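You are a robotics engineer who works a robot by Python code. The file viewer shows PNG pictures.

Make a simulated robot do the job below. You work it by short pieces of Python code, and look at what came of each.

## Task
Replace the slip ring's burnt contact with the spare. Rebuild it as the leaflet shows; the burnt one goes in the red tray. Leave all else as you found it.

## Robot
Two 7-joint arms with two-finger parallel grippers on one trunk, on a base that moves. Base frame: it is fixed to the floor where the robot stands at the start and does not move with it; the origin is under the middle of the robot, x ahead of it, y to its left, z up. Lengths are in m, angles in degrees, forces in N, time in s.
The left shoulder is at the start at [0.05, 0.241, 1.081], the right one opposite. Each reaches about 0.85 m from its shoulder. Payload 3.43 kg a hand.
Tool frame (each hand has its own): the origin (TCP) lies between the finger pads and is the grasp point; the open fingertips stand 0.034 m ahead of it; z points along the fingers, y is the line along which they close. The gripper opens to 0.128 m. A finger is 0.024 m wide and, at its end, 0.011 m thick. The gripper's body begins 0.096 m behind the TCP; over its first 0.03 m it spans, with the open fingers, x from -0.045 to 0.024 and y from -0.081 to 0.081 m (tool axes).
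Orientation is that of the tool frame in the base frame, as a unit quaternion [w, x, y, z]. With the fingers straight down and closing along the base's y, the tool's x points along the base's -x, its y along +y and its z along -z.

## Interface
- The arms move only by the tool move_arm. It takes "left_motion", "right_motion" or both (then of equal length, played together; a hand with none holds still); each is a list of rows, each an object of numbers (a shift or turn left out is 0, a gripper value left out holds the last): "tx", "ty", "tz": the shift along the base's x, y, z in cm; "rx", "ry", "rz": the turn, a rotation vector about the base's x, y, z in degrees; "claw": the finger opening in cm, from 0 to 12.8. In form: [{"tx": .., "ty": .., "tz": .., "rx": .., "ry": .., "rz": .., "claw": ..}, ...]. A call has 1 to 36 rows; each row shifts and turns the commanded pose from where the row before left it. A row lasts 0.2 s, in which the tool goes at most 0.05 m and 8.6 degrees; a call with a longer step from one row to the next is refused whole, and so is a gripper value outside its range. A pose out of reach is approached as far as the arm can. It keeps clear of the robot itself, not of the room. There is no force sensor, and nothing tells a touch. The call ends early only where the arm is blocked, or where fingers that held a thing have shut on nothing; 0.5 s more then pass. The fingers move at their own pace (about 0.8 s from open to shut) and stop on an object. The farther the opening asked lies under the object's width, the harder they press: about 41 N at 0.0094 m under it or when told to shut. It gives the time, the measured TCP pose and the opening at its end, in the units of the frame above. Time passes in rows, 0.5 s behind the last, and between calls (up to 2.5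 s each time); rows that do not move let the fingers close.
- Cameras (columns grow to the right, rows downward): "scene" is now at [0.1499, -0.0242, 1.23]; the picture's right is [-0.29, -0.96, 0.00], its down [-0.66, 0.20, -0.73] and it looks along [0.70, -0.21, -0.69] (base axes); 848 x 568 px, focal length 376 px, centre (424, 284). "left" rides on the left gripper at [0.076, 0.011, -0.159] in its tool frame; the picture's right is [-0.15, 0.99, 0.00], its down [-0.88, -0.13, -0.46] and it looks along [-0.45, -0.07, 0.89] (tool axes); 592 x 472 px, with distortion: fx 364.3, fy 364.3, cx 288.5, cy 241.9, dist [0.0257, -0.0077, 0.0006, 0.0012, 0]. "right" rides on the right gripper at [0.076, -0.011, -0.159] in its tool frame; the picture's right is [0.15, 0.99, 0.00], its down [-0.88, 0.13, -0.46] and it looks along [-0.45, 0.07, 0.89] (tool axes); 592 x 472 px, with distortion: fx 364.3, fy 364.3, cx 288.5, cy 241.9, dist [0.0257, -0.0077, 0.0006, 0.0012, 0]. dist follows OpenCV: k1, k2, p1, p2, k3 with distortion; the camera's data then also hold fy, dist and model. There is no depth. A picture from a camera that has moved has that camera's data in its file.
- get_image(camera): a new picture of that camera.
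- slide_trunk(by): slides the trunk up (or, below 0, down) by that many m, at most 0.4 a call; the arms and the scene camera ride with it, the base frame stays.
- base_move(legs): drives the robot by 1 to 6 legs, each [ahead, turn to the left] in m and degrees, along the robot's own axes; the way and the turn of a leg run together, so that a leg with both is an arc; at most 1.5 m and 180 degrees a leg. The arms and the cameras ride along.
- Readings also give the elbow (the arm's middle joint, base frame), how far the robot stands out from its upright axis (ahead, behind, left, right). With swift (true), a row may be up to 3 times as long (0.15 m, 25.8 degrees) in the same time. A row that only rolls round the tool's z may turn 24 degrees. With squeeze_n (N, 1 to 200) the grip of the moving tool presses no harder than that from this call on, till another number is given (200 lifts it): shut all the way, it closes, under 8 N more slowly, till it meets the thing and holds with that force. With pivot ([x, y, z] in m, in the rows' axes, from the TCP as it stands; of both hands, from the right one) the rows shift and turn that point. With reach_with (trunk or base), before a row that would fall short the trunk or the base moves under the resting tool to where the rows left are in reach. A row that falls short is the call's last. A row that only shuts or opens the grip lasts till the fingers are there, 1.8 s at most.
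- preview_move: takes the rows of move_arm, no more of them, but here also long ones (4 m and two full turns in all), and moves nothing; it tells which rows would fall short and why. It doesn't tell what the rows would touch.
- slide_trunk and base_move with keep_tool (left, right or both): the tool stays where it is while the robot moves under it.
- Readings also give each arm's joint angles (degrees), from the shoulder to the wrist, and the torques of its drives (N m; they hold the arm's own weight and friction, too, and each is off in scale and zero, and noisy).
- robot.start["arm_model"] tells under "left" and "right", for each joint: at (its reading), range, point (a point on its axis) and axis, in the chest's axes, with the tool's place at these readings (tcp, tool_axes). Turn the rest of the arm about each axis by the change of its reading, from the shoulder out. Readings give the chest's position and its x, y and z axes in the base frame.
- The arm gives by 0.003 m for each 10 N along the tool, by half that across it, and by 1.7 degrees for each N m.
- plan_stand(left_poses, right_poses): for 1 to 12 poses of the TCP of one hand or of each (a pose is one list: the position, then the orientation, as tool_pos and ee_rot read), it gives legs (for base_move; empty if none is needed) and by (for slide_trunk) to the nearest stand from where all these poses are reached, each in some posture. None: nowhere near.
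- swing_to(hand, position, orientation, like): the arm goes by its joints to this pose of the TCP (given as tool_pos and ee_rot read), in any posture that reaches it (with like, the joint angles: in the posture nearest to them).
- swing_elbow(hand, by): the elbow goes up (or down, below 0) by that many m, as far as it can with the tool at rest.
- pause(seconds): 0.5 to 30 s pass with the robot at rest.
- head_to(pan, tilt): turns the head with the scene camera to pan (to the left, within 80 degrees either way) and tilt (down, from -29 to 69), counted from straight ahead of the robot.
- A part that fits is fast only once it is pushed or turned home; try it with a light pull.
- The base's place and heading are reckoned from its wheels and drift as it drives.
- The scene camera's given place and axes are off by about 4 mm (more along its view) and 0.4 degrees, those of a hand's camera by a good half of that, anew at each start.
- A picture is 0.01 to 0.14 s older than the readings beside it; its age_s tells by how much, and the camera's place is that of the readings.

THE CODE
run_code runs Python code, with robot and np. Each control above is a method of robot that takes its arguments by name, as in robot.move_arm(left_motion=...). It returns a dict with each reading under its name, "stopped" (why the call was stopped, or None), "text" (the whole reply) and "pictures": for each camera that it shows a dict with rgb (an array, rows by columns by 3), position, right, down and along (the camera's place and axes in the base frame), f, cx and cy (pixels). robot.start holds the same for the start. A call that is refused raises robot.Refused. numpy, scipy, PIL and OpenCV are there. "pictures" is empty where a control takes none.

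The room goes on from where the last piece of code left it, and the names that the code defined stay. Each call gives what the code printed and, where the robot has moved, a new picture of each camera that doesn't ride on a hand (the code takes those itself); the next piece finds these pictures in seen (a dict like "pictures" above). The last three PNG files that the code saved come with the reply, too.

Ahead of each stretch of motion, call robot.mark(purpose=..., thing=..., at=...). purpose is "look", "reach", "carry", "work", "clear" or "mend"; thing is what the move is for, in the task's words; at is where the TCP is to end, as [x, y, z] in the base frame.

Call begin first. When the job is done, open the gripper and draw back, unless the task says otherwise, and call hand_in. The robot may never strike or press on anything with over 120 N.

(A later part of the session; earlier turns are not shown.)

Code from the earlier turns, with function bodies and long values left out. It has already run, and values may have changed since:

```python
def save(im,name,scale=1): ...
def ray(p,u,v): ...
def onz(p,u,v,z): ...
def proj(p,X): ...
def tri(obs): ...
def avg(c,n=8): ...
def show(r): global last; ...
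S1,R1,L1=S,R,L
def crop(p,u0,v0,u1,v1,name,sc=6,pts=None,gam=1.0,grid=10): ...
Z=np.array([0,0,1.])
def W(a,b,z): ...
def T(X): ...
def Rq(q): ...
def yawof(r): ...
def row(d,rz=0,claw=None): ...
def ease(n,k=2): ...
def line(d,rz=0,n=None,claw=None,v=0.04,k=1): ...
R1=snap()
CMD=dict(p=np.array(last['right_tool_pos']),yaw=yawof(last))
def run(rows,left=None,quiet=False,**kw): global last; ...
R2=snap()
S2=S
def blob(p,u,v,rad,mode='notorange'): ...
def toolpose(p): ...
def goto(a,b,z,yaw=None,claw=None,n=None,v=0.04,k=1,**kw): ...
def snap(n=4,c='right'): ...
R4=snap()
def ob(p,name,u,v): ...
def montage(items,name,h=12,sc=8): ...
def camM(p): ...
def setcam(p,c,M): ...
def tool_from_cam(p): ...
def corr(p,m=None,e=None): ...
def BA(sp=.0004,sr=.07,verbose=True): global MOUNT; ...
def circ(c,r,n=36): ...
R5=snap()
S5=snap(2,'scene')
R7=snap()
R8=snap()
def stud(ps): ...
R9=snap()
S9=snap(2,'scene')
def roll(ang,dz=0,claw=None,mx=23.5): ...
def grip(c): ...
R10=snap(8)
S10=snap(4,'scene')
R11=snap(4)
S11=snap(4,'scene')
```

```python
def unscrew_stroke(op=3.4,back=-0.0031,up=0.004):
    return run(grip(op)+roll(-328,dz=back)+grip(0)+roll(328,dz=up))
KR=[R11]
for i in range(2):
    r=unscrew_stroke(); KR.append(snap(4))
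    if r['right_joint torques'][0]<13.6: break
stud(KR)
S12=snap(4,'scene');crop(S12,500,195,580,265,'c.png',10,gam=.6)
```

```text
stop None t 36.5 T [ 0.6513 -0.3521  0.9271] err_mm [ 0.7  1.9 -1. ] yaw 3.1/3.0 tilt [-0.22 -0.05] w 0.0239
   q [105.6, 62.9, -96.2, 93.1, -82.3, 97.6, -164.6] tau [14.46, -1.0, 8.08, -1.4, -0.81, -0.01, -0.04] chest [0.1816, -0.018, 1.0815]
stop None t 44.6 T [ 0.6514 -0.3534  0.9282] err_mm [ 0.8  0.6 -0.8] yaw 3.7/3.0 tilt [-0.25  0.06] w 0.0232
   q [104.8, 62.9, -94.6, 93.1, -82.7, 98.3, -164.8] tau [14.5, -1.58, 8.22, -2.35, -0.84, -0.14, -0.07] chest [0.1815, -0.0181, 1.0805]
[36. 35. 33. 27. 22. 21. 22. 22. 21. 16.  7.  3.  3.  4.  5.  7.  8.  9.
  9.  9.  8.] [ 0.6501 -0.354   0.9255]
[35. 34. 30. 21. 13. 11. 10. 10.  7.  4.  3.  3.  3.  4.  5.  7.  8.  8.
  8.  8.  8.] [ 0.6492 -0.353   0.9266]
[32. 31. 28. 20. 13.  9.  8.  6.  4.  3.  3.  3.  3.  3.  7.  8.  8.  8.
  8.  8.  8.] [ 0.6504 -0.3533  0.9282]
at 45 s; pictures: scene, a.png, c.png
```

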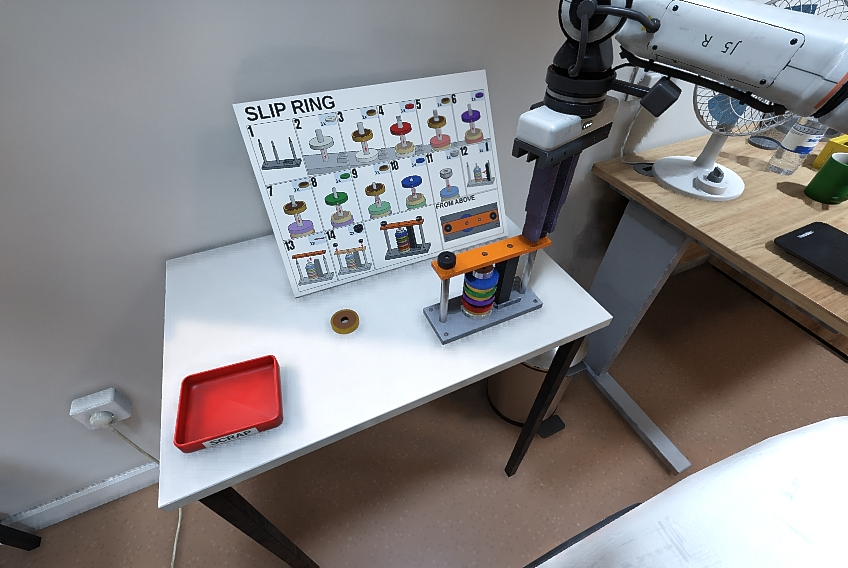

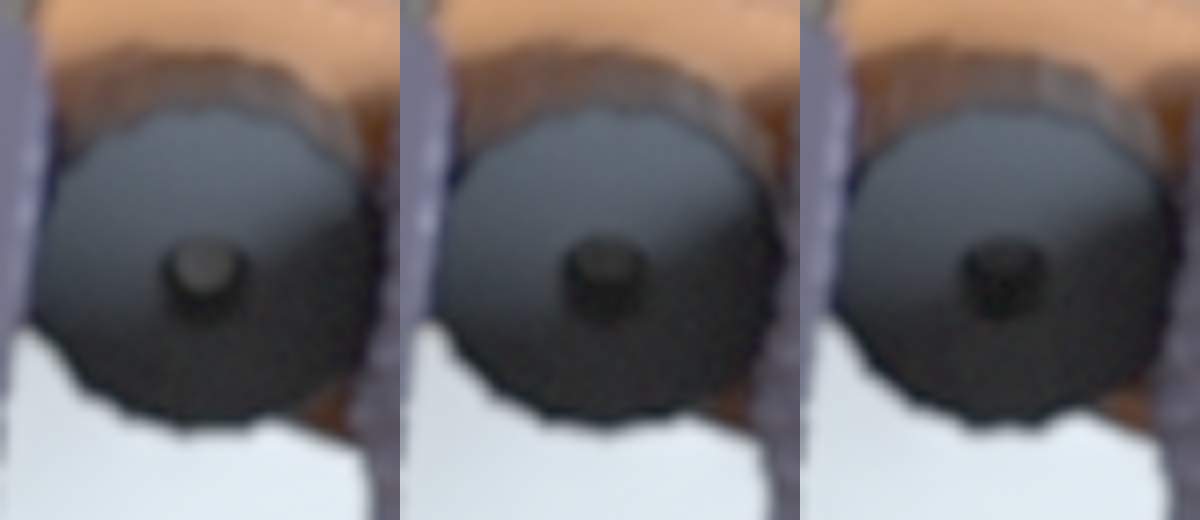

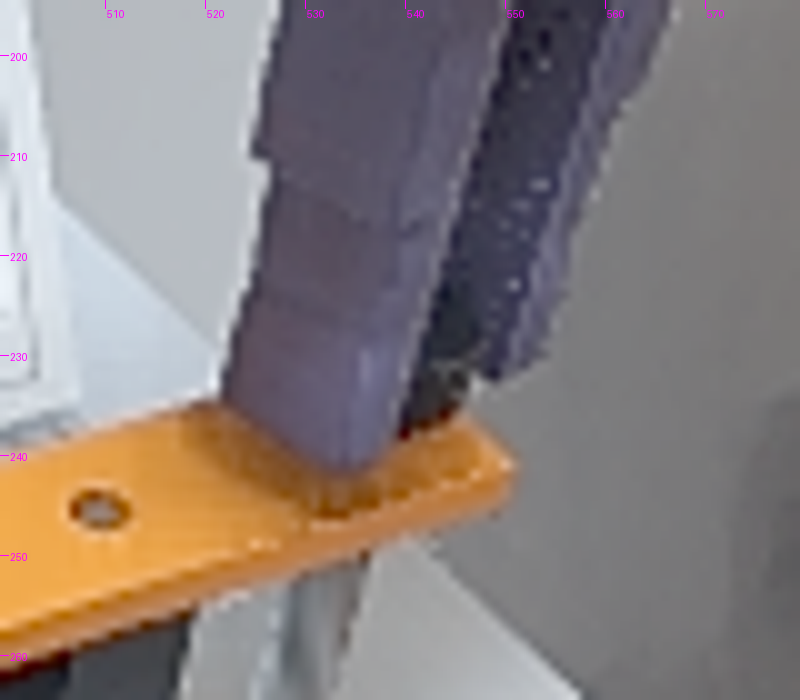

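```python
nR=4
for i in range(3):
    r=unscrew_stroke(back=-0.003 if i==0 else -0.004,up=0.005); KR.append(snap(4)); nR+=1
    ez=(tool_from_cam(KR[-1])[0][2]+r['right_tool_pos'][2])/2-CMD['p'][2]; print('ez',ez)
    if r['right_joint torques'][0]<13.9 or ez>-0.0005: break
stud(KR[-4:])
S12=snap(4,'scene');crop(S12,500,195,580,265,'c.png',10,gam=.6)
```

```text
stop None t 52.8 T [ 0.6521 -0.3536  0.9332] err_mm [1.5 0.4 2.2] yaw 3.2/3.0 tilt [-0.03  0.11] w 0.0232
   q [105.0, 62.8, -94.2, 92.8, -82.6, 98.9, -164.6] tau [11.42, -1.39, 6.35, -1.12, -0.07, -0.13, -0.04] chest [0.1803, -0.0178, 1.0816]
ez 0.0028076455443307724
[36. 35. 33. 27. 22. 21. 22. 22. 21. 16.  7.  3.  3.  4.  5.  7.  8.  9.
  9.  9.  8.] [ 0.6501 -0.354   0.9255]
[35. 34. 30. 21. 13. 11. 10. 10.  7.  4.  3.  3.  3.  4.  5.  7.  8.  8.
  8.  8.  8.] [ 0.6492 -0.353   0.9266]
[32. 31. 28. 20. 13.  9.  8.  6.  4.  3.  3.  3.  3.  3.  7.  8.  8.  8.
  8.  8.  8.] [ 0.6504 -0.3533  0.9282]
[30. 27. 20.  8.  2.  2.  2.  2.  2.  2.  2.  2.  3.  4.  6.  7.  7.  7.
  7.  7.  7.] [ 0.6512 -0.3535  0.9344]
at 53 s; pictures: scene, a.png, c.png
```

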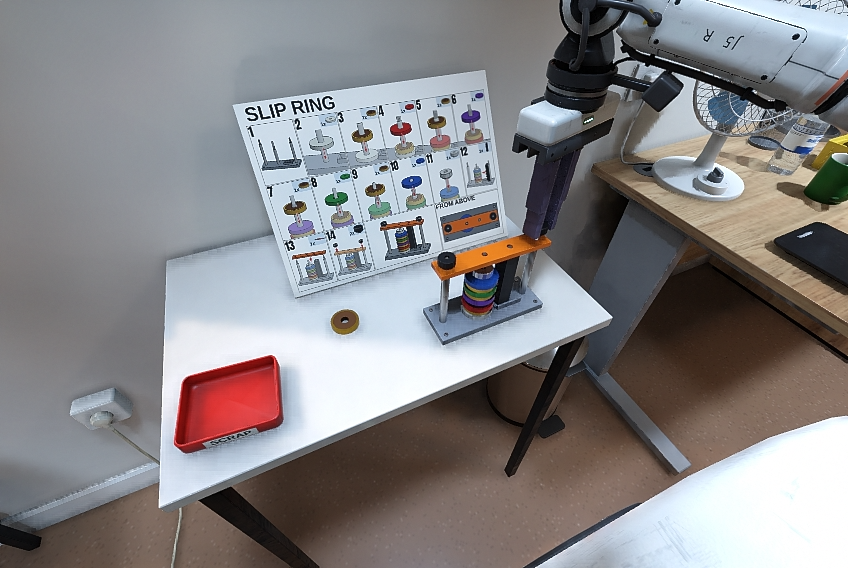

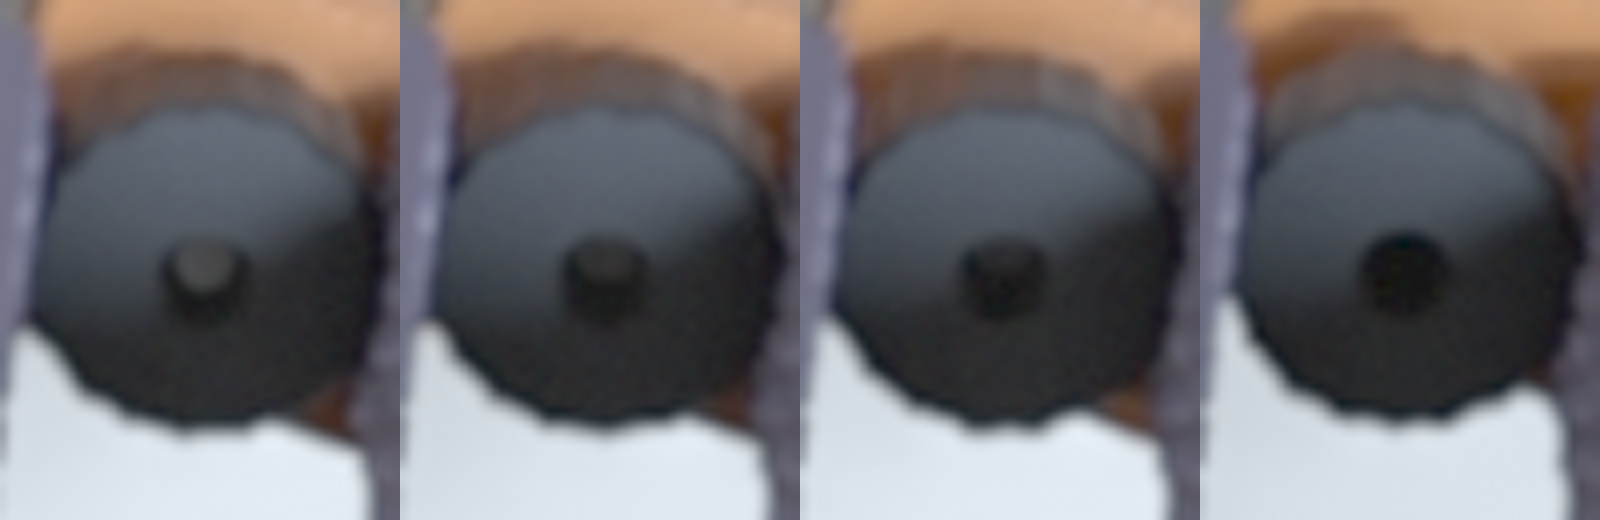

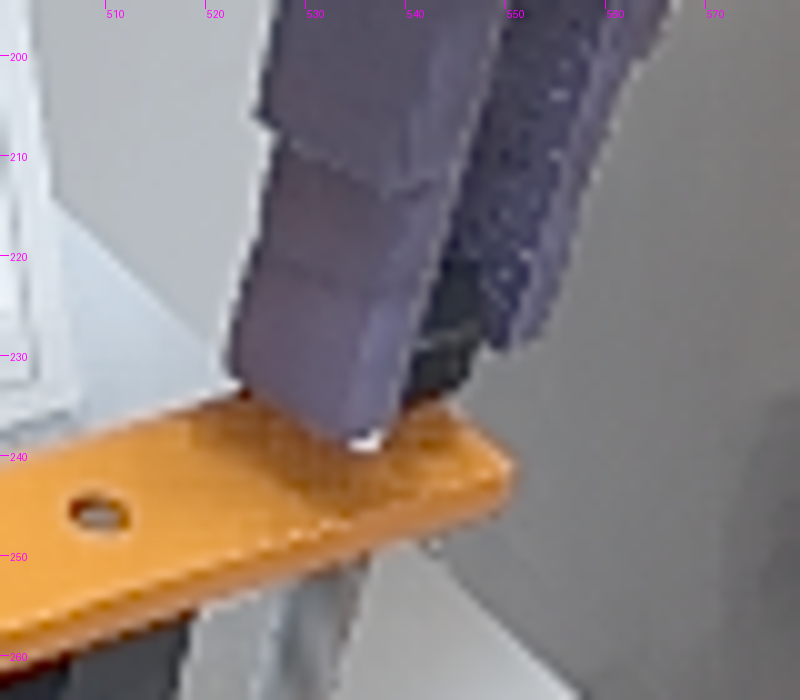

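```python
def cv(p): return corr(p,e=p.get('e'))
crop(R4,415,15,450,45,'a.png',16,grid=5);crop(R1,175,125,210,155,'b.png',16,grid=5);crop(R2,170,210,250,260,'c.png',10,grid=5)
X,e=tri([(cv(R4),433.5,27.7),(cv(R1),188,137.3)]);print(T(X),e)
for z in [0.757,0.76]:
  for n,(u,v) in dict(FL=(158,507.5),FR=(612,318),leafL=(296,296.5),trayNR=(279,426),trayFR=(279,372),plFL=(443,344),plFR=(541.5,307)).items(): print(n,T(onz(S2,u,v,z)))
  print('spare',T(onz(S2,344.3,319.3,z+.009)),T(onz(L1,248,227,z+.009)))
```

```text
[ 0.549  -0.466   0.7571] [array([-0.2,  0.4]), array([-0.3, -0.1])]
FL [0.5573 0.203  0.757 ]
FR [ 0.5536 -0.4551  0.757 ]
leafL [0.8159 0.     0.757 ]
trayNR [0.5959 0.0654 0.757 ]
trayFR [0.677  0.0518 0.757 ]
plFL [ 0.6223 -0.1834  0.757 ]
plFR [ 0.6207 -0.3661  0.757 ]
spare [ 0.7247 -0.0598  0.766 ] [ 0.7205 -0.0664  0.766 ]
FL [0.5558 0.2016 0.76  ]
FR [ 0.5521 -0.4523  0.76  ]
leafL [ 0.8128 -0.0001  0.76  ]
trayNR [0.5942 0.0649 0.76  ]
trayFR [0.6747 0.0513 0.76  ]
plFL [ 0.6204 -0.1823  0.76  ]
plFR [ 0.6189 -0.3639  0.76  ]
spare [ 0.7221 -0.0595  0.769 ] [ 0.7192 -0.0659  0.769 ]
at 53 s; pictures: a.png, b.png, c.png
```

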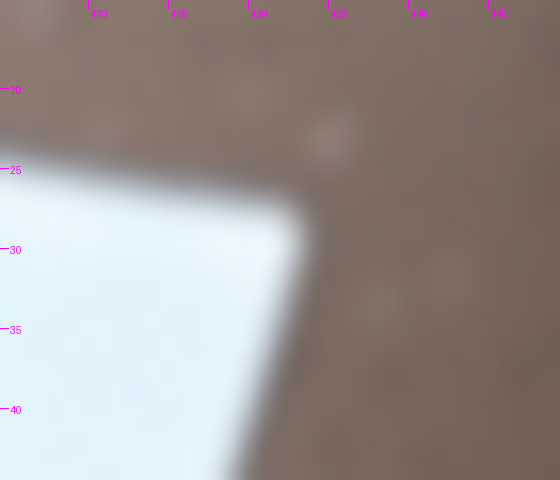

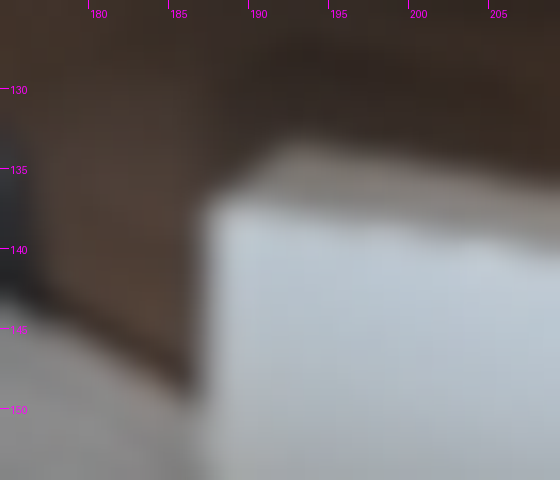

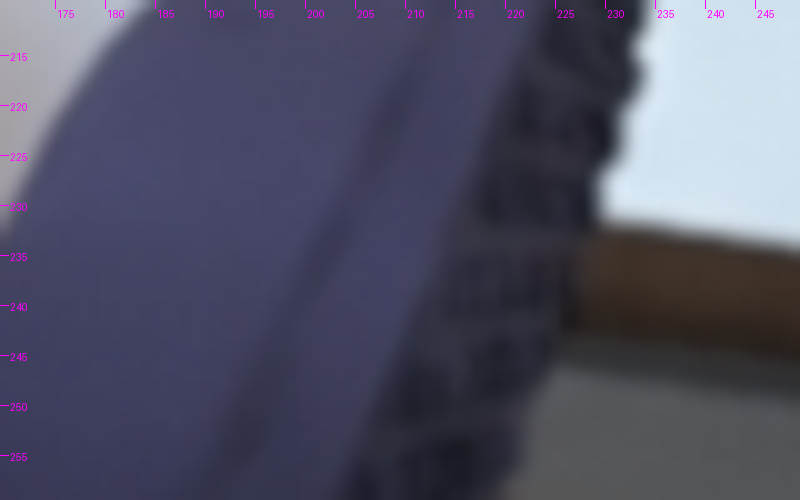

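```python
def path(wps,yaw=None,claw=None,rad=0.04,vmax=0.042,v0=0.008,v1=0.004,acc=0.012,ywin=(0.0,1.0),cwin=0.3,start=None):
    """wps in table coords; rounded corners, eased ends; yaw turns within ywin (fraction of the length)"""
    P=[CMD['p'].copy() if start is None else start]+[W(*w) for w in wps]
    rads=rad if hasattr(rad,'__len__') else [rad]*len(P)
    pts=[P[0]]
    for i in range(1,len(P)-1):
        d0=P[i]-P[i-1];d1=P[i+1]-P[i];l0,l1=np.linalg.norm(d0),np.linalg.norm(d1)
        ra,rb=rads[i-1] if hasattr(rads[i-1],'__len__') else (rads[i-1],)*2
        a=P[i]-d0/l0*min(ra,l0*(.95 if i==1 else .5));b=P[i]+d1/l1*min(rb,l1*(.95 if i==len(P)-2 else .5))
        for t in np.linspace(0,1,20): pts.append((1-t)**2*a+2*t*(1-t)*P[i]+t*t*b)
    pts.append(P[-1]);pts=np.array(pts)
    s=np.r_[0,np.cumsum(np.linalg.norm(np.diff(pts,axis=0),axis=1)+1e-9)];Ltot=s[-1]
    ss=np.linspace(0,Ltot,800);dy=0 if yaw is None else yaw-CMD['yaw']
    yy=dy*np.clip((ss/Ltot-ywin[0])/(ywin[1]-ywin[0]),0,1)
    v=np.minimum(vmax,8.3/(np.abs(np.gradient(yy,ss))+1e-9)); v[0]=min(v[0],v0*.5);v[-1]=min(v[-1],v1*.5);ds=ss[1]
    for i in range(1,len(v)): v[i]=min(v[i],np.sqrt(v[i-1]**2+2*(acc if ss[i]>.015 else v0*.6)*ds))
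    for i in range(len(v)-2,-1,-1): v[i]=min(v[i],np.sqrt(v[i+1]**2+2*(acc if Ltot-ss[i]>.015 else v1*.8)*ds))
    t=np.r_[0,np.cumsum(ds/np.minimum(v[1:],v[:-1]))];n=int(np.ceil(t[-1]))
    sk=np.interp(np.linspace(0,t[-1],n+1),t,ss)
    Q=np.stack([np.interp(sk,s,pts[:,j]) for j in range(3)],1);Y=np.interp(sk,ss,yy)
    return [row(Q[i+1]-Q[i],Y[i+1]-Y[i],claw if (claw is not None and sk[i]/Ltot>=cwin) else None) for i in range(n)]
HOLD={}; HOLD['kR']=KR[-1]
PARK=dict(kR=(0.655,0.010),kL=(0.655,-0.030))
a,b,z=T(CMD['p'])
rows=path([(a,b,0.975),(*PARK['kR'],0.975),(*PARK['kR'],0.7955)],yaw=-102,rad=[(0.025,0.04),(0.12,0.12)],ywin=(0.05,0.85))
print(len(rows),robot.preview_move(right_motion=rows)['text'])
robot.mark(purpose='carry',thing='right knob',at=list(W(*PARK['kR'],0.7955)))
run(rows)
V=snap(); S=snap(4,'scene'); save(V['rgb'],'a.png',2); crop(S,260,300,380,410,'b.png',8)
```

```text
21 every row is in reach
stop None t 57.3 T [0.656  0.0109 0.7981] err_mm [1.  0.9 2.6] yaw -101.8/-102.0 tilt [-0.07 -0.09] w 0.0232
   q [97.0, 10.0, -108.2, 82.2, -80.5, 74.3, -20.3] tau [15.03, 0.41, 5.45, -1.32, -0.06, -0.11, -0.05] chest [0.18, -0.0191, 1.0818]
at 57 s; pictures: scene, a.png, b.png
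```

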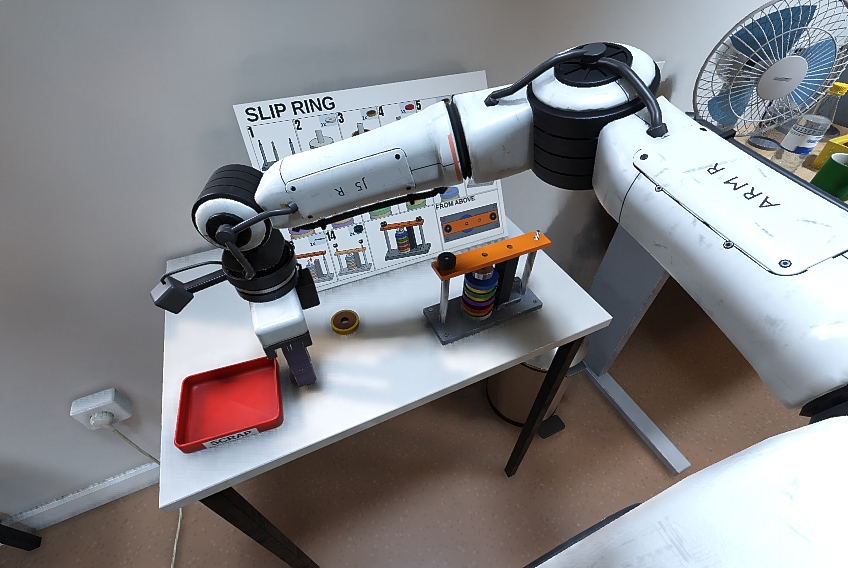

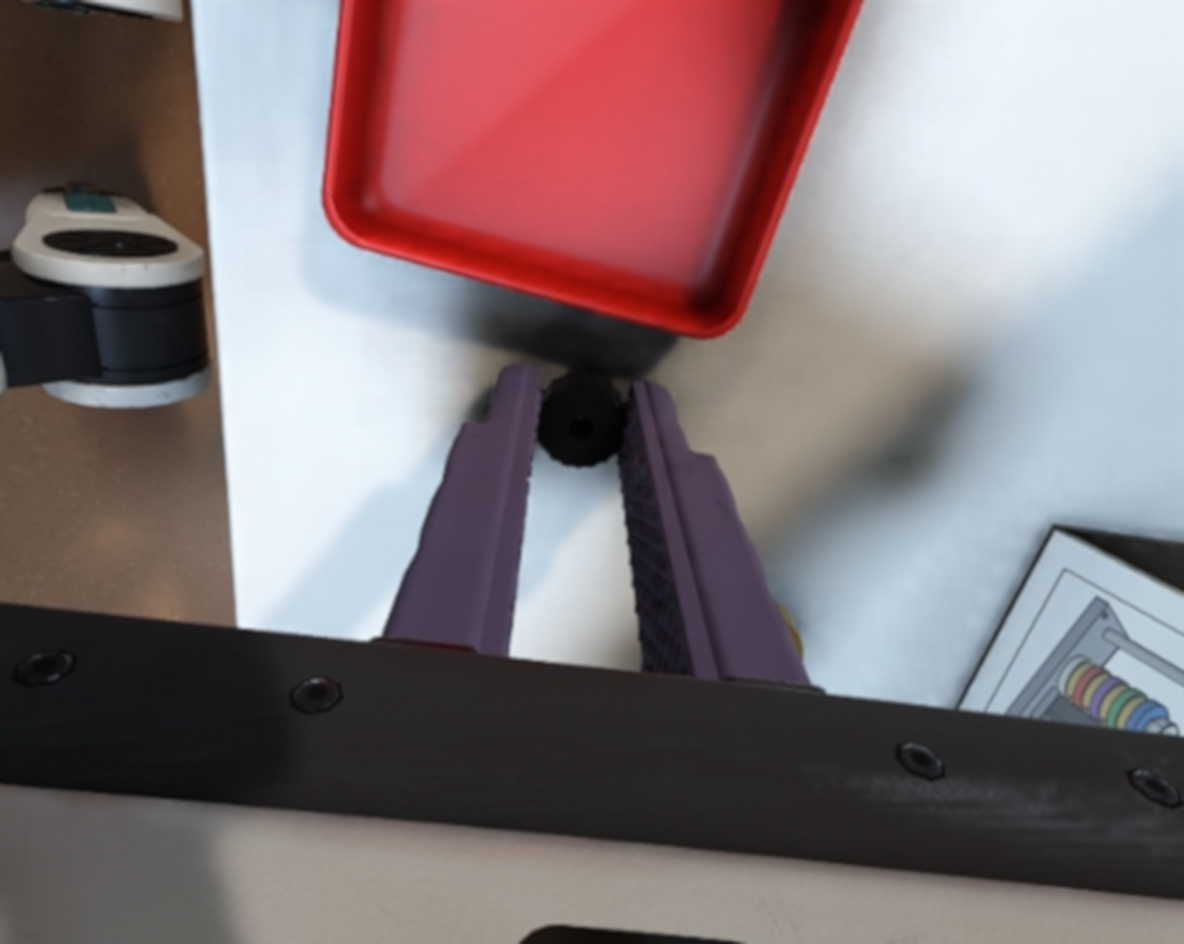

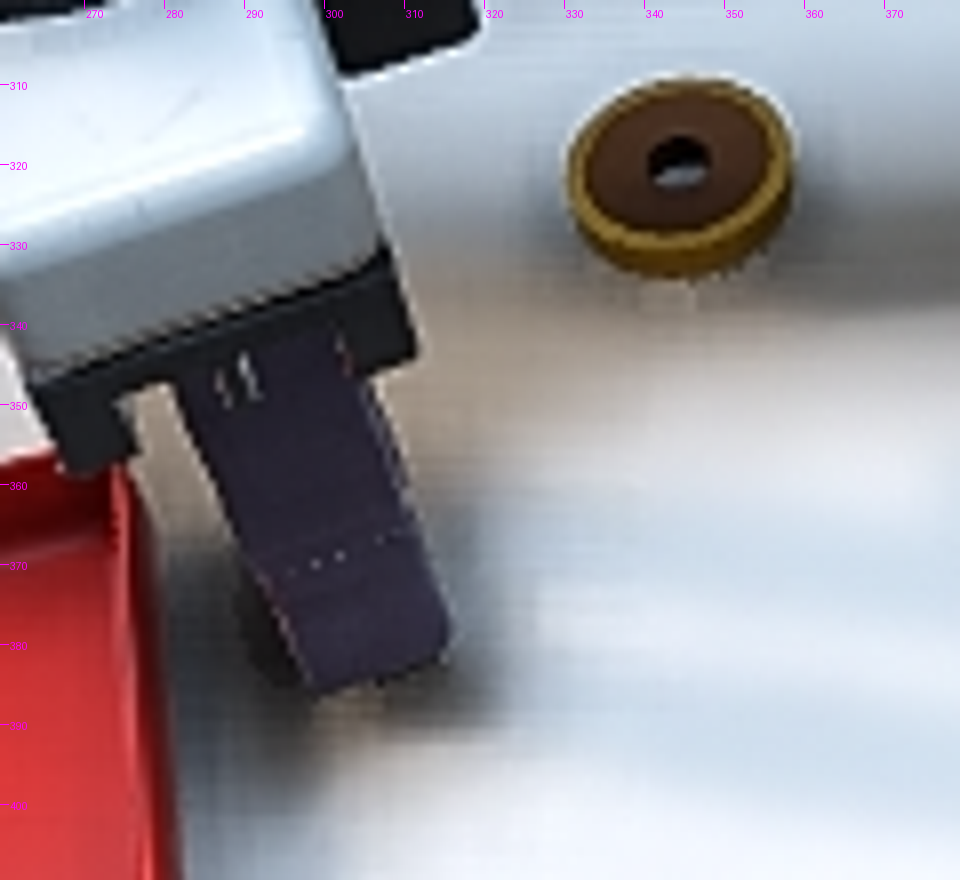

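```python
print(T(tool_from_cam(V)[0]))
run(line([0,0,-0.003],n=2))
V2=snap(); print(T(tool_from_cam(V2)[0])); stud([V,V2])
```

```text
[0.6556 0.0108 0.8001]
stop None t 57.8 T [0.656  0.0109 0.7981] err_mm [1.  0.9 5.6] yaw -101.8/-102.0 tilt [-0.07 -0.09] w 0.0232
   q [96.9, 9.9, -108.2, 82.2, -80.5, 74.3, -20.2] tau [12.22, 0.02, 4.3, -1.25, -0.23, -0.4, -0.04] chest [0.1796, -0.0191, 1.0819]
[0.6556 0.0108 0.8001]
[11. 12. 13. 10.  4.  2.  2.  3.  2.  3.  3.  3.  3.  6. 10. 12. 12. 12.
 12. 12. 11.] [0.6556 0.0108 0.8001]
[11. 12. 13. 10.  4.  2.  2.  3.  3.  3.  3.  3.  3.  6. 10. 12. 12. 12.
 12. 12. 12.] [0.6556 0.0108 0.8001]
at 58 s; pictures: scene, a.png
```

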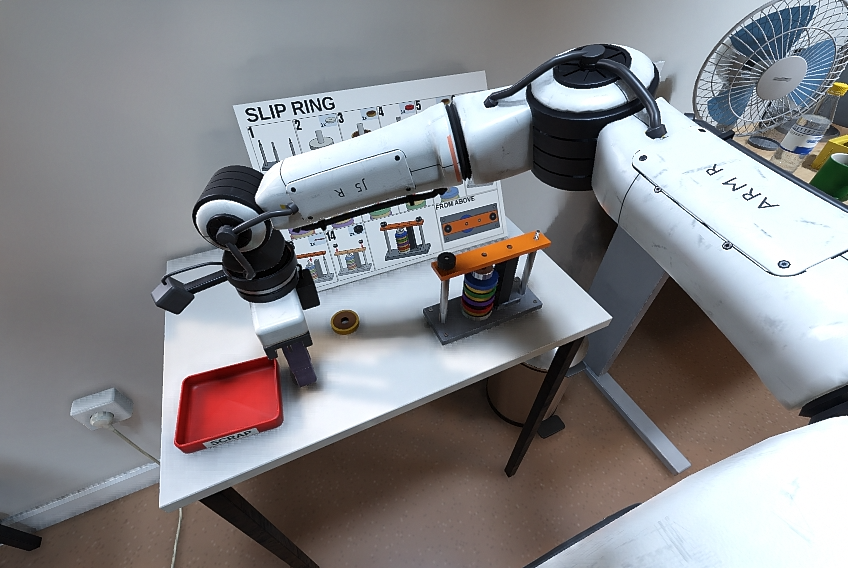

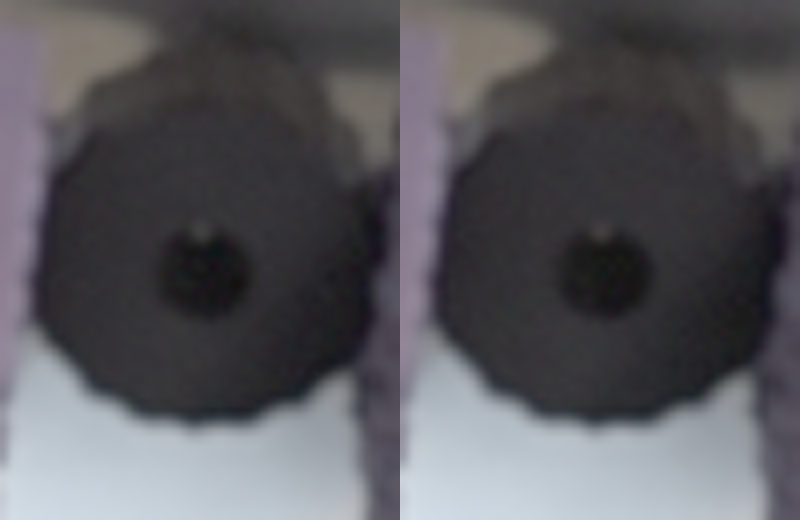

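```python
ZT=0.760
robot.mark(purpose='clear',thing='right knob',at=list(W(*PARK['kR'],0.796)))
run(line([0,0,0.0035],n=1)+grip(3.8),quiet=True)
PV={'kR':snap()}
robot.mark(purpose='reach',thing='left knob',at=list(W(0.6527,-0.204,0.923)))
rows=path([(*PARK['kR'],0.965),(0.6522,-0.204,0.965),(0.6522,-0.204,0.938)],yaw=-325,rad=[(0.12,0.10),(0.03,0.02)],ywin=(0.06,1.0),v1=0.008)
print(len(rows))
run(rows)
V=snap(); save(V['rgb'],'a.png',2)
def locate(p,u,v,z):
    """feature on plane z: table position, and offset from the tool axis (mm)"""
    X=onz(corr(p),u,v,z); t,M=tool_from_cam(p); ax=t+M[:,2]*(z-t[2])/M[2,2]
    return T(X),T(X-ax)[:2]*1000, T(ax-p['cmd'][0])[:2]*1000
uv=blob(V,*proj(corr(V),W(0.6527,-0.204,0.899)),5.5,'bright'); print(uv,locate(V,*uv,0.899))
```

```text
stop None t 58.7 T [0.6558 0.011  0.798 ] err_mm [0.8 1.  2. ] yaw -101.8/-102.0 tilt [-0.05 -0.25] w 0.0382
30
stop None t 65.3 T [ 0.6523 -0.2045  0.939 ] err_mm [ 0.1 -0.5  1. ] yaw 35.2/-325.0 tilt [-0.21  0.14] w 0.0382
   q [138.3, 31.7, -141.8, 97.3, -50.3, 69.0, 172.0] tau [12.91, -1.26, 4.65, -3.75, -0.14, 0.0, -0.03] chest [0.1806, -0.0177, 1.0812]
(np.float64(290.74149659863946), np.float64(199.5117157974301)) (array([ 0.6514, -0.2047,  0.899 ]), array([-1.9911, -1.249 ]), array([1.2193, 0.5715]))
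at 65 s; pictures: scene, a.png
```

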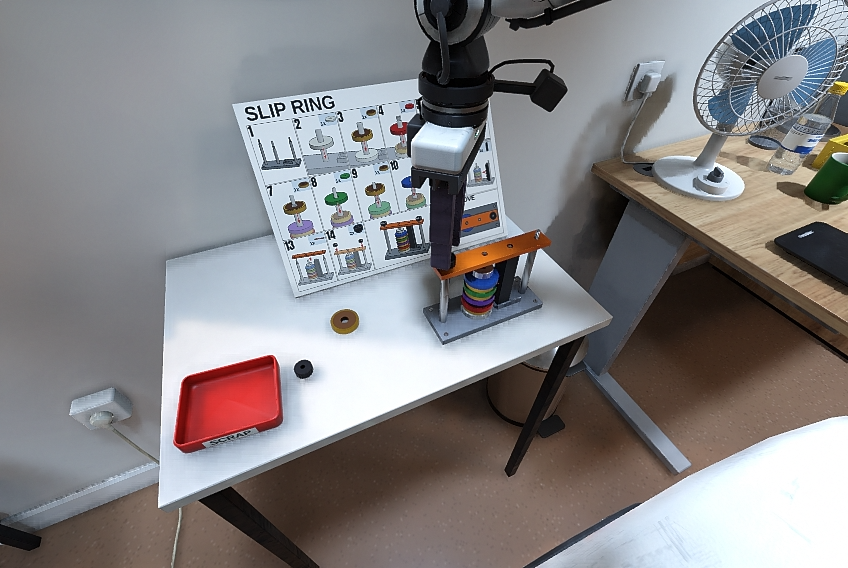

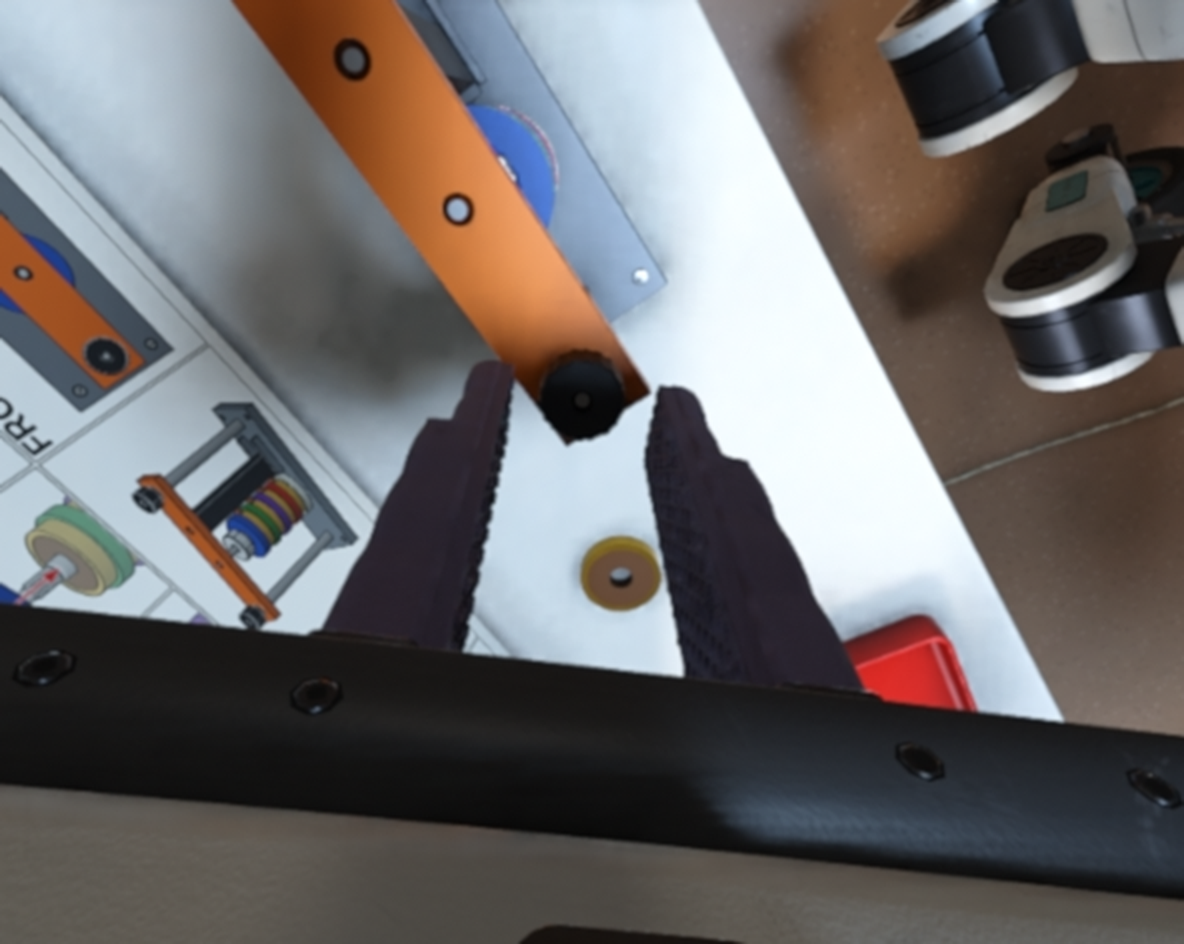

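```python
V_L0=V
ob(V,'kL',*uv);ob(V,'shaft',*blob(V,229,104.5,6.5,'blue'));ob(V,'pin',*blob(V,176,29.5,7,'blue'));ob(V,'hFL',320,137.5)
run(line(W(0.6513,-0.2048,0.9228)-CMD['p'],25,n=4,claw=3.4)+grip(0))
KL=[snap()]
robot.mark(purpose='work',thing='left knob',at=list(CMD['p']+Z*.005))
run(roll(325,dz=0.001)); KL.append(snap())
def unscrew_stroke(op=3.4,back=0,up=0.001,ang=325):
    return run(grip(op)+roll(-ang,dz=back)+grip(0)+roll(ang,dz=up))
for i in range(2):
    unscrew_stroke(); KL.append(snap())
stud(KL)
```

```text
stop None t 67.6 T [ 0.6528 -0.2044  0.9254] err_mm [1.5 0.4 2.6] yaw 60.0/-300.0 tilt [0.01 0.16] w 0.0237
   q [130.6, 37.6, -131.6, 98.5, -60.0, 73.6, 153.0] tau [12.73, -1.64, 5.43, -2.86, -0.06, -0.1, -0.01] chest [0.1807, -0.0177, 1.0816]
stop None t 71.0 T [ 0.6528 -0.2044  0.9261] err_mm [1.5 0.4 2.3] yaw 25.2/25.0 tilt [0.31 0.14] w 0.0237
   q [107.2, 46.1, -98.3, 98.7, -77.8, 92.1, -164.9] tau [14.16, -1.06, 6.5, -0.86, 0.18, 0.33, 0.02] chest [0.1822, -0.0186, 1.0811]
stop None t 79.0 T [ 0.6531 -0.205   0.9285] err_mm [ 1.8 -0.2  3.7] yaw 25.3/25.0 tilt [0.21 0.1 ] w 0.0237
   q [107.1, 46.0, -98.0, 98.5, -77.8, 92.4, -165.1] tau [13.66, -0.98, 6.89, -1.08, 0.42, 0.35, -0.08] chest [0.1822, -0.0187, 1.081]
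stop None t 87.4 T [ 0.6529 -0.2044  0.9312] err_mm [1.6 0.4 5.4] yaw 25.2/25.0 tilt [ 0.05 -0.1 ] w 0.0237
   q [107.0, 45.9, -97.6, 98.4, -77.9, 92.9, -165.0] tau [13.31, -1.49, 6.26, -1.43, -0.01, -0.11, -0.04] chest [0.1819, -0.0185, 1.0814]
[14. 23. 27. 28. 28. 29. 26. 18.  7.  4.  4.  5.  6.  6.  7.  7.  7.  7.
  6.  7.  7.] [ 0.6522 -0.2049  0.9263]
[24. 26. 26. 25. 24. 21. 16.  8.  3.  2.  3.  5.  6.  7.  7.  7.  7.  7.
  7.  6.  7.] [ 0.6514 -0.2026  0.9268]
[22. 20. 20. 18. 17. 14.  9.  4.  2.  2.  2.  4.  6.  6.  6.  6.  6.  6.
  6.  6.  6.] [ 0.6517 -0.2051  0.9277]
[17. 15. 14. 14. 10.  4.  2.  2.  2.  3.  4.  6.  7.  7.  7.  7.  7.  6.
  7.  7.  7.] [ 0.6511 -0.2058  0.9301]
at 87 s; pictures: scene, a.png
```

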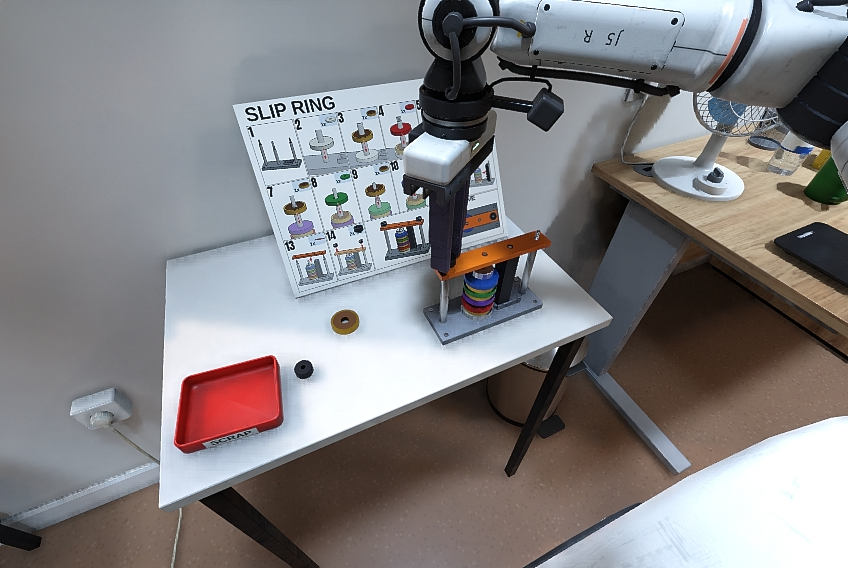

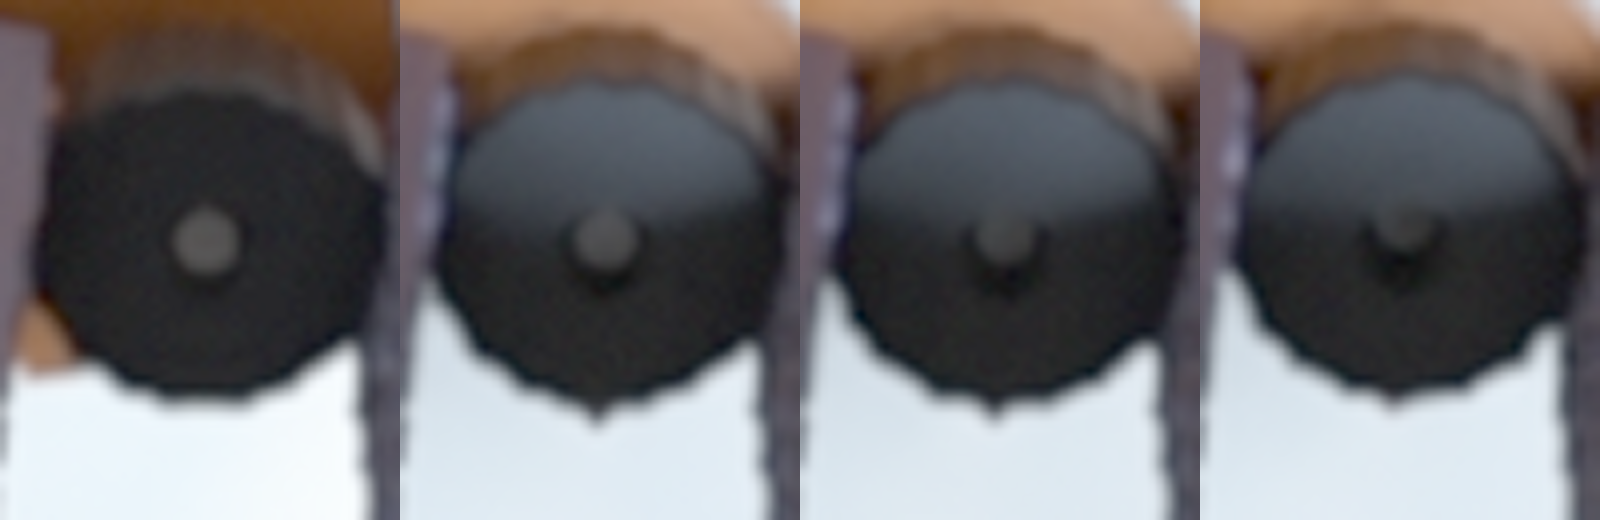

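```python
r=unscrew_stroke(back=-0.002,up=0.002); KL.append(snap())
r=unscrew_stroke(back=-0.001,up=0.005); KL.append(snap())
stud(KL[-3:])
```

```text
stop None t 95.6 T [ 0.6529 -0.2045  0.9308] err_mm [1.6 0.3 5. ] yaw 25.2/25.0 tilt [ 0.05 -0.1 ] w 0.024
   q [107.0, 45.9, -97.4, 98.4, -77.9, 92.9, -165.0] tau [12.54, -1.1, 6.3, -0.76, 0.67, 0.24, -0.04] chest [0.1821, -0.0187, 1.0808]
stop None t 103.4 T [ 0.6519 -0.2052  0.9334] err_mm [ 0.6 -0.4  3.6] yaw 25.1/25.0 tilt [-0.06 -0.15] w 0.0241
   q [107.3, 45.7, -97.1, 97.9, -77.4, 93.7, -165.0] tau [13.68, -0.33, 6.17, -1.21, -0.19, -0.12, 0.04] chest [0.1801, -0.0171, 1.0789]
[17. 15. 14. 14. 10.  4.  2.  2.  2.  3.  4.  6.  7.  7.  7.  7.  7.  6.
  7.  7.  7.] [ 0.6511 -0.2058  0.9301]
[17. 13. 12. 12.  9.  4.  2.  2.  2.  2.  2.  5.  6.  7.  7.  6.  6.  6.
  6.  6.  7.] [ 0.6511 -0.2059  0.9297]
[16.  7.  5.  4.  2.  2.  2.  2.  2.  2.  2.  4.  6.  7.  7.  7.  7.  7.
  7.  8.  8.] [ 0.6525 -0.2048  0.9334]
at 103 s; pictures: scene, a.png
```

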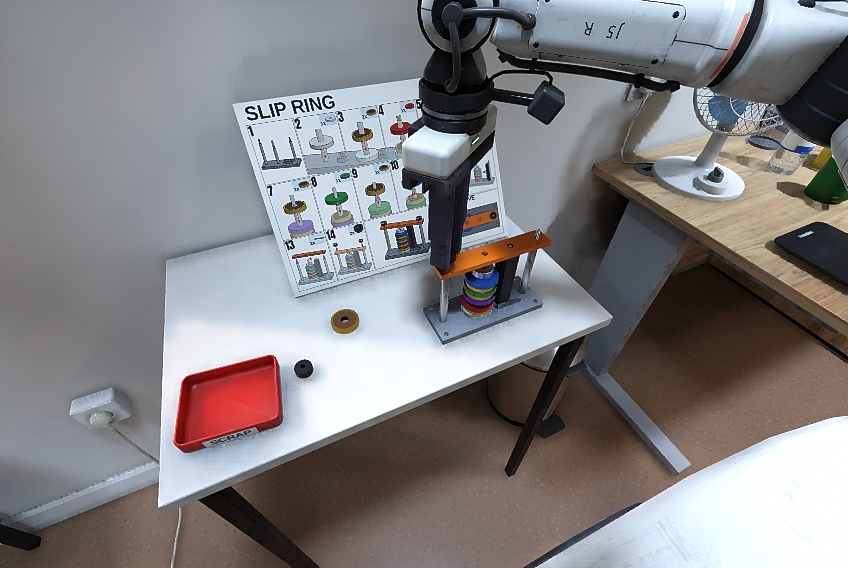

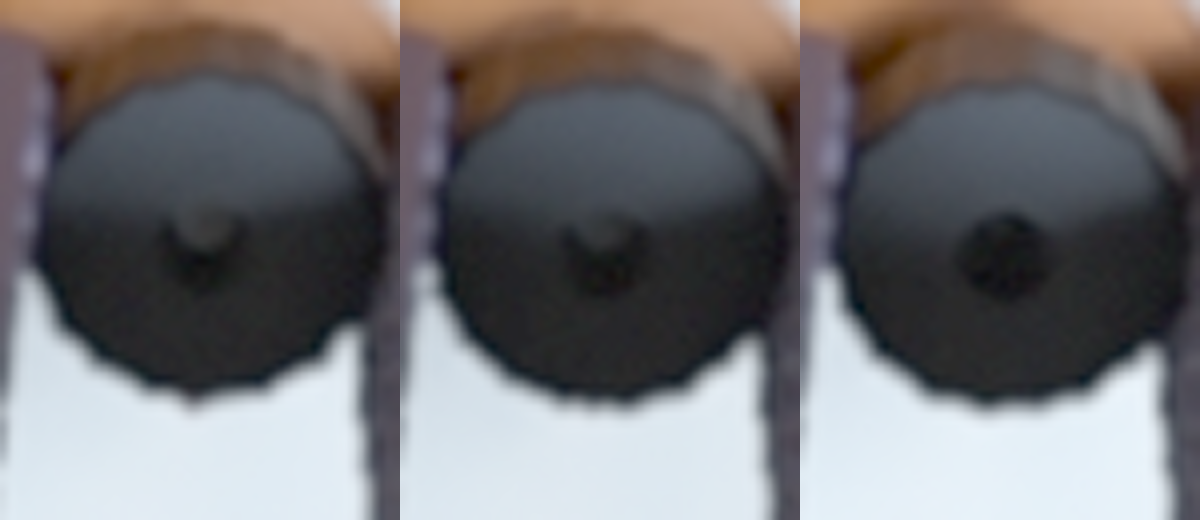

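```python
def meas(p): return (tool_from_cam(p)[0]+toolpose(p)[0])/2
def sync(p,g=0.7,ax=(1,1,1)):
    d=meas(p)-CMD['p']; CMD['p']=CMD['p']+g*d*np.array(ax); print('sync',T(d)*1000)
HOLD['kL']=KL[-1]
CMD['p']=CMD['p']+W(0.0009,0.0002,0.0035)
a,b,z=T(CMD['p'])
robot.mark(purpose='carry',thing='left knob',at=list(W(*PARK['kL'],0.7995)))
run(path([(a,b,0.97),(*PARK['kL'],0.97),(*PARK['kL'],0.7995)],yaw=-102,rad=[(0.02,0.04),(0.10,0.12)],ywin=(0.03,0.85)))
V=snap(); print(T(meas(V))); save(V['rgb'],'a.png',2)
```

```text
stop None t 108.1 T [ 0.6545 -0.0296  0.7999] err_mm [-0.5  0.4  0.4] yaw -101.8/-102.0 tilt [ 0.09 -0.07] w 0.0241
   q [102.0, 15.3, -114.4, 88.1, -77.1, 69.8, -22.1] tau [15.41, 0.76, 5.67, -1.59, -0.12, -0.17, 0.0] chest [0.1801, -0.0171, 1.0792]
[ 0.6549 -0.0296  0.7998]
at 108 s; pictures: scene, a.png
```

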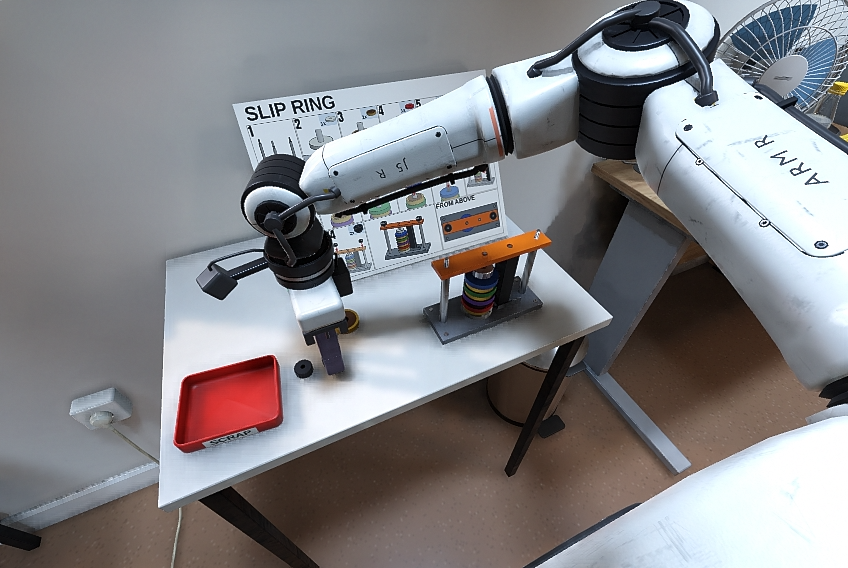

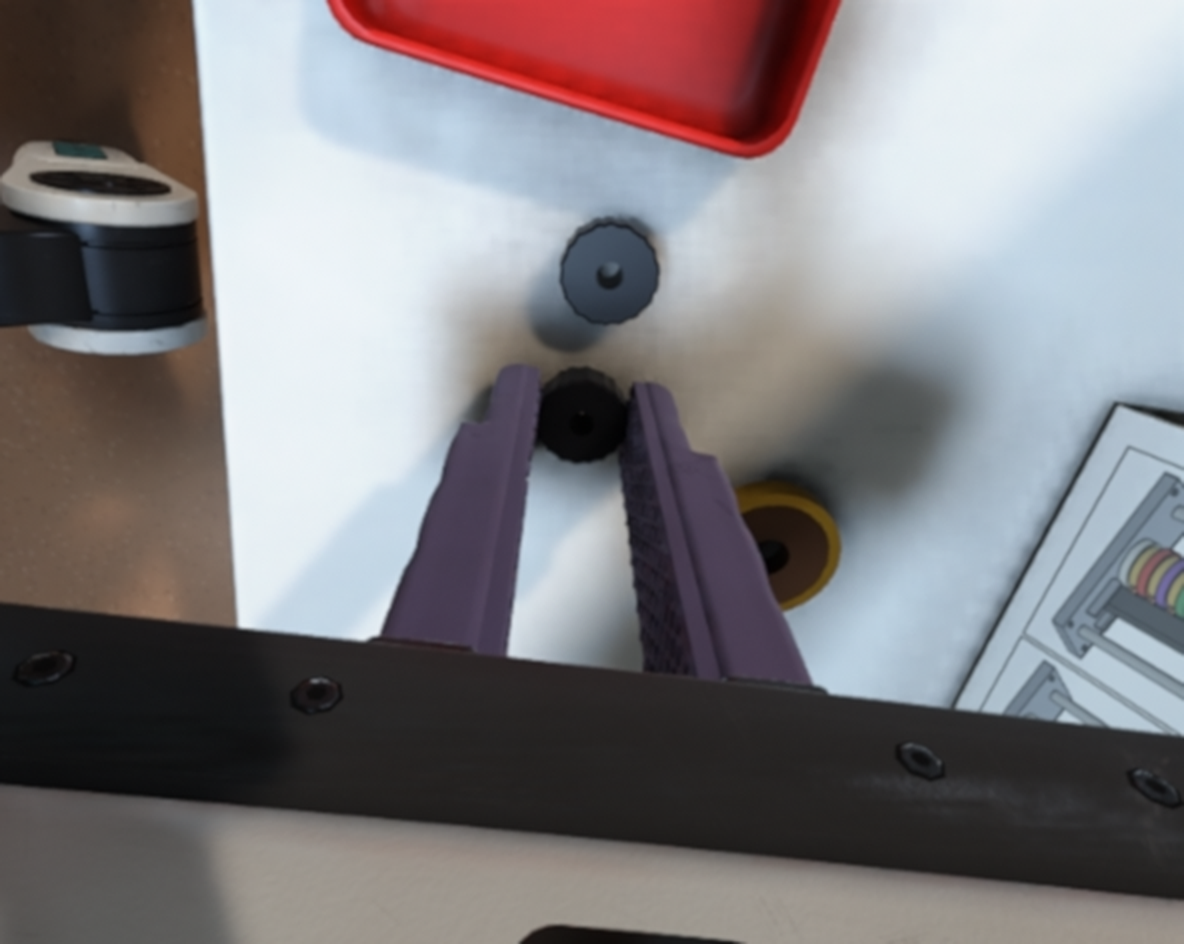

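```python
robot.mark(purpose='clear',thing='left knob',at=list(CMD['p']))
run(grip(4.2),quiet=True); PV['kL']=snap()
robot.mark(purpose='reach',thing='orange bar',at=list(W(0.6513,-0.2797,0.910)))
run(path([(*PARK['kL'],0.965),(0.6513,-0.2797,0.965),(0.6513,-0.2797,0.930)],yaw=-102.6,claw=4.8,rad=[(0.10,0.06),(0.04,0.03)],v1=0.008))
V=snap(); VB0=V; print(T(meas(V))); save(V['rgb'],'a.png',2); S=snap(4,'scene'); crop(S,410,200,560,350,'b.png',7,gam=.7)
```

```text
stop None t 108.9 T [ 0.6545 -0.0296  0.7998] err_mm [-0.5  0.4  0.3] yaw -101.8/-102.0 tilt [ 0.25 -0.05] w 0.0419
stop None t 112.4 T [ 0.6516 -0.2785  0.9302] err_mm [0.3 1.2 0.2] yaw -102.6/-102.6 tilt [-0.18  0.15] w 0.048
   q [117.6, 53.7, -111.9, 97.2, -73.8, 88.9, -49.0] tau [12.41, -2.98, 5.96, -1.76, -0.01, -0.08, 0.03] chest [0.18, -0.0177, 1.0805]
[ 0.6521 -0.2784  0.9307]
at 112 s; pictures: scene, a.png, b.png
```

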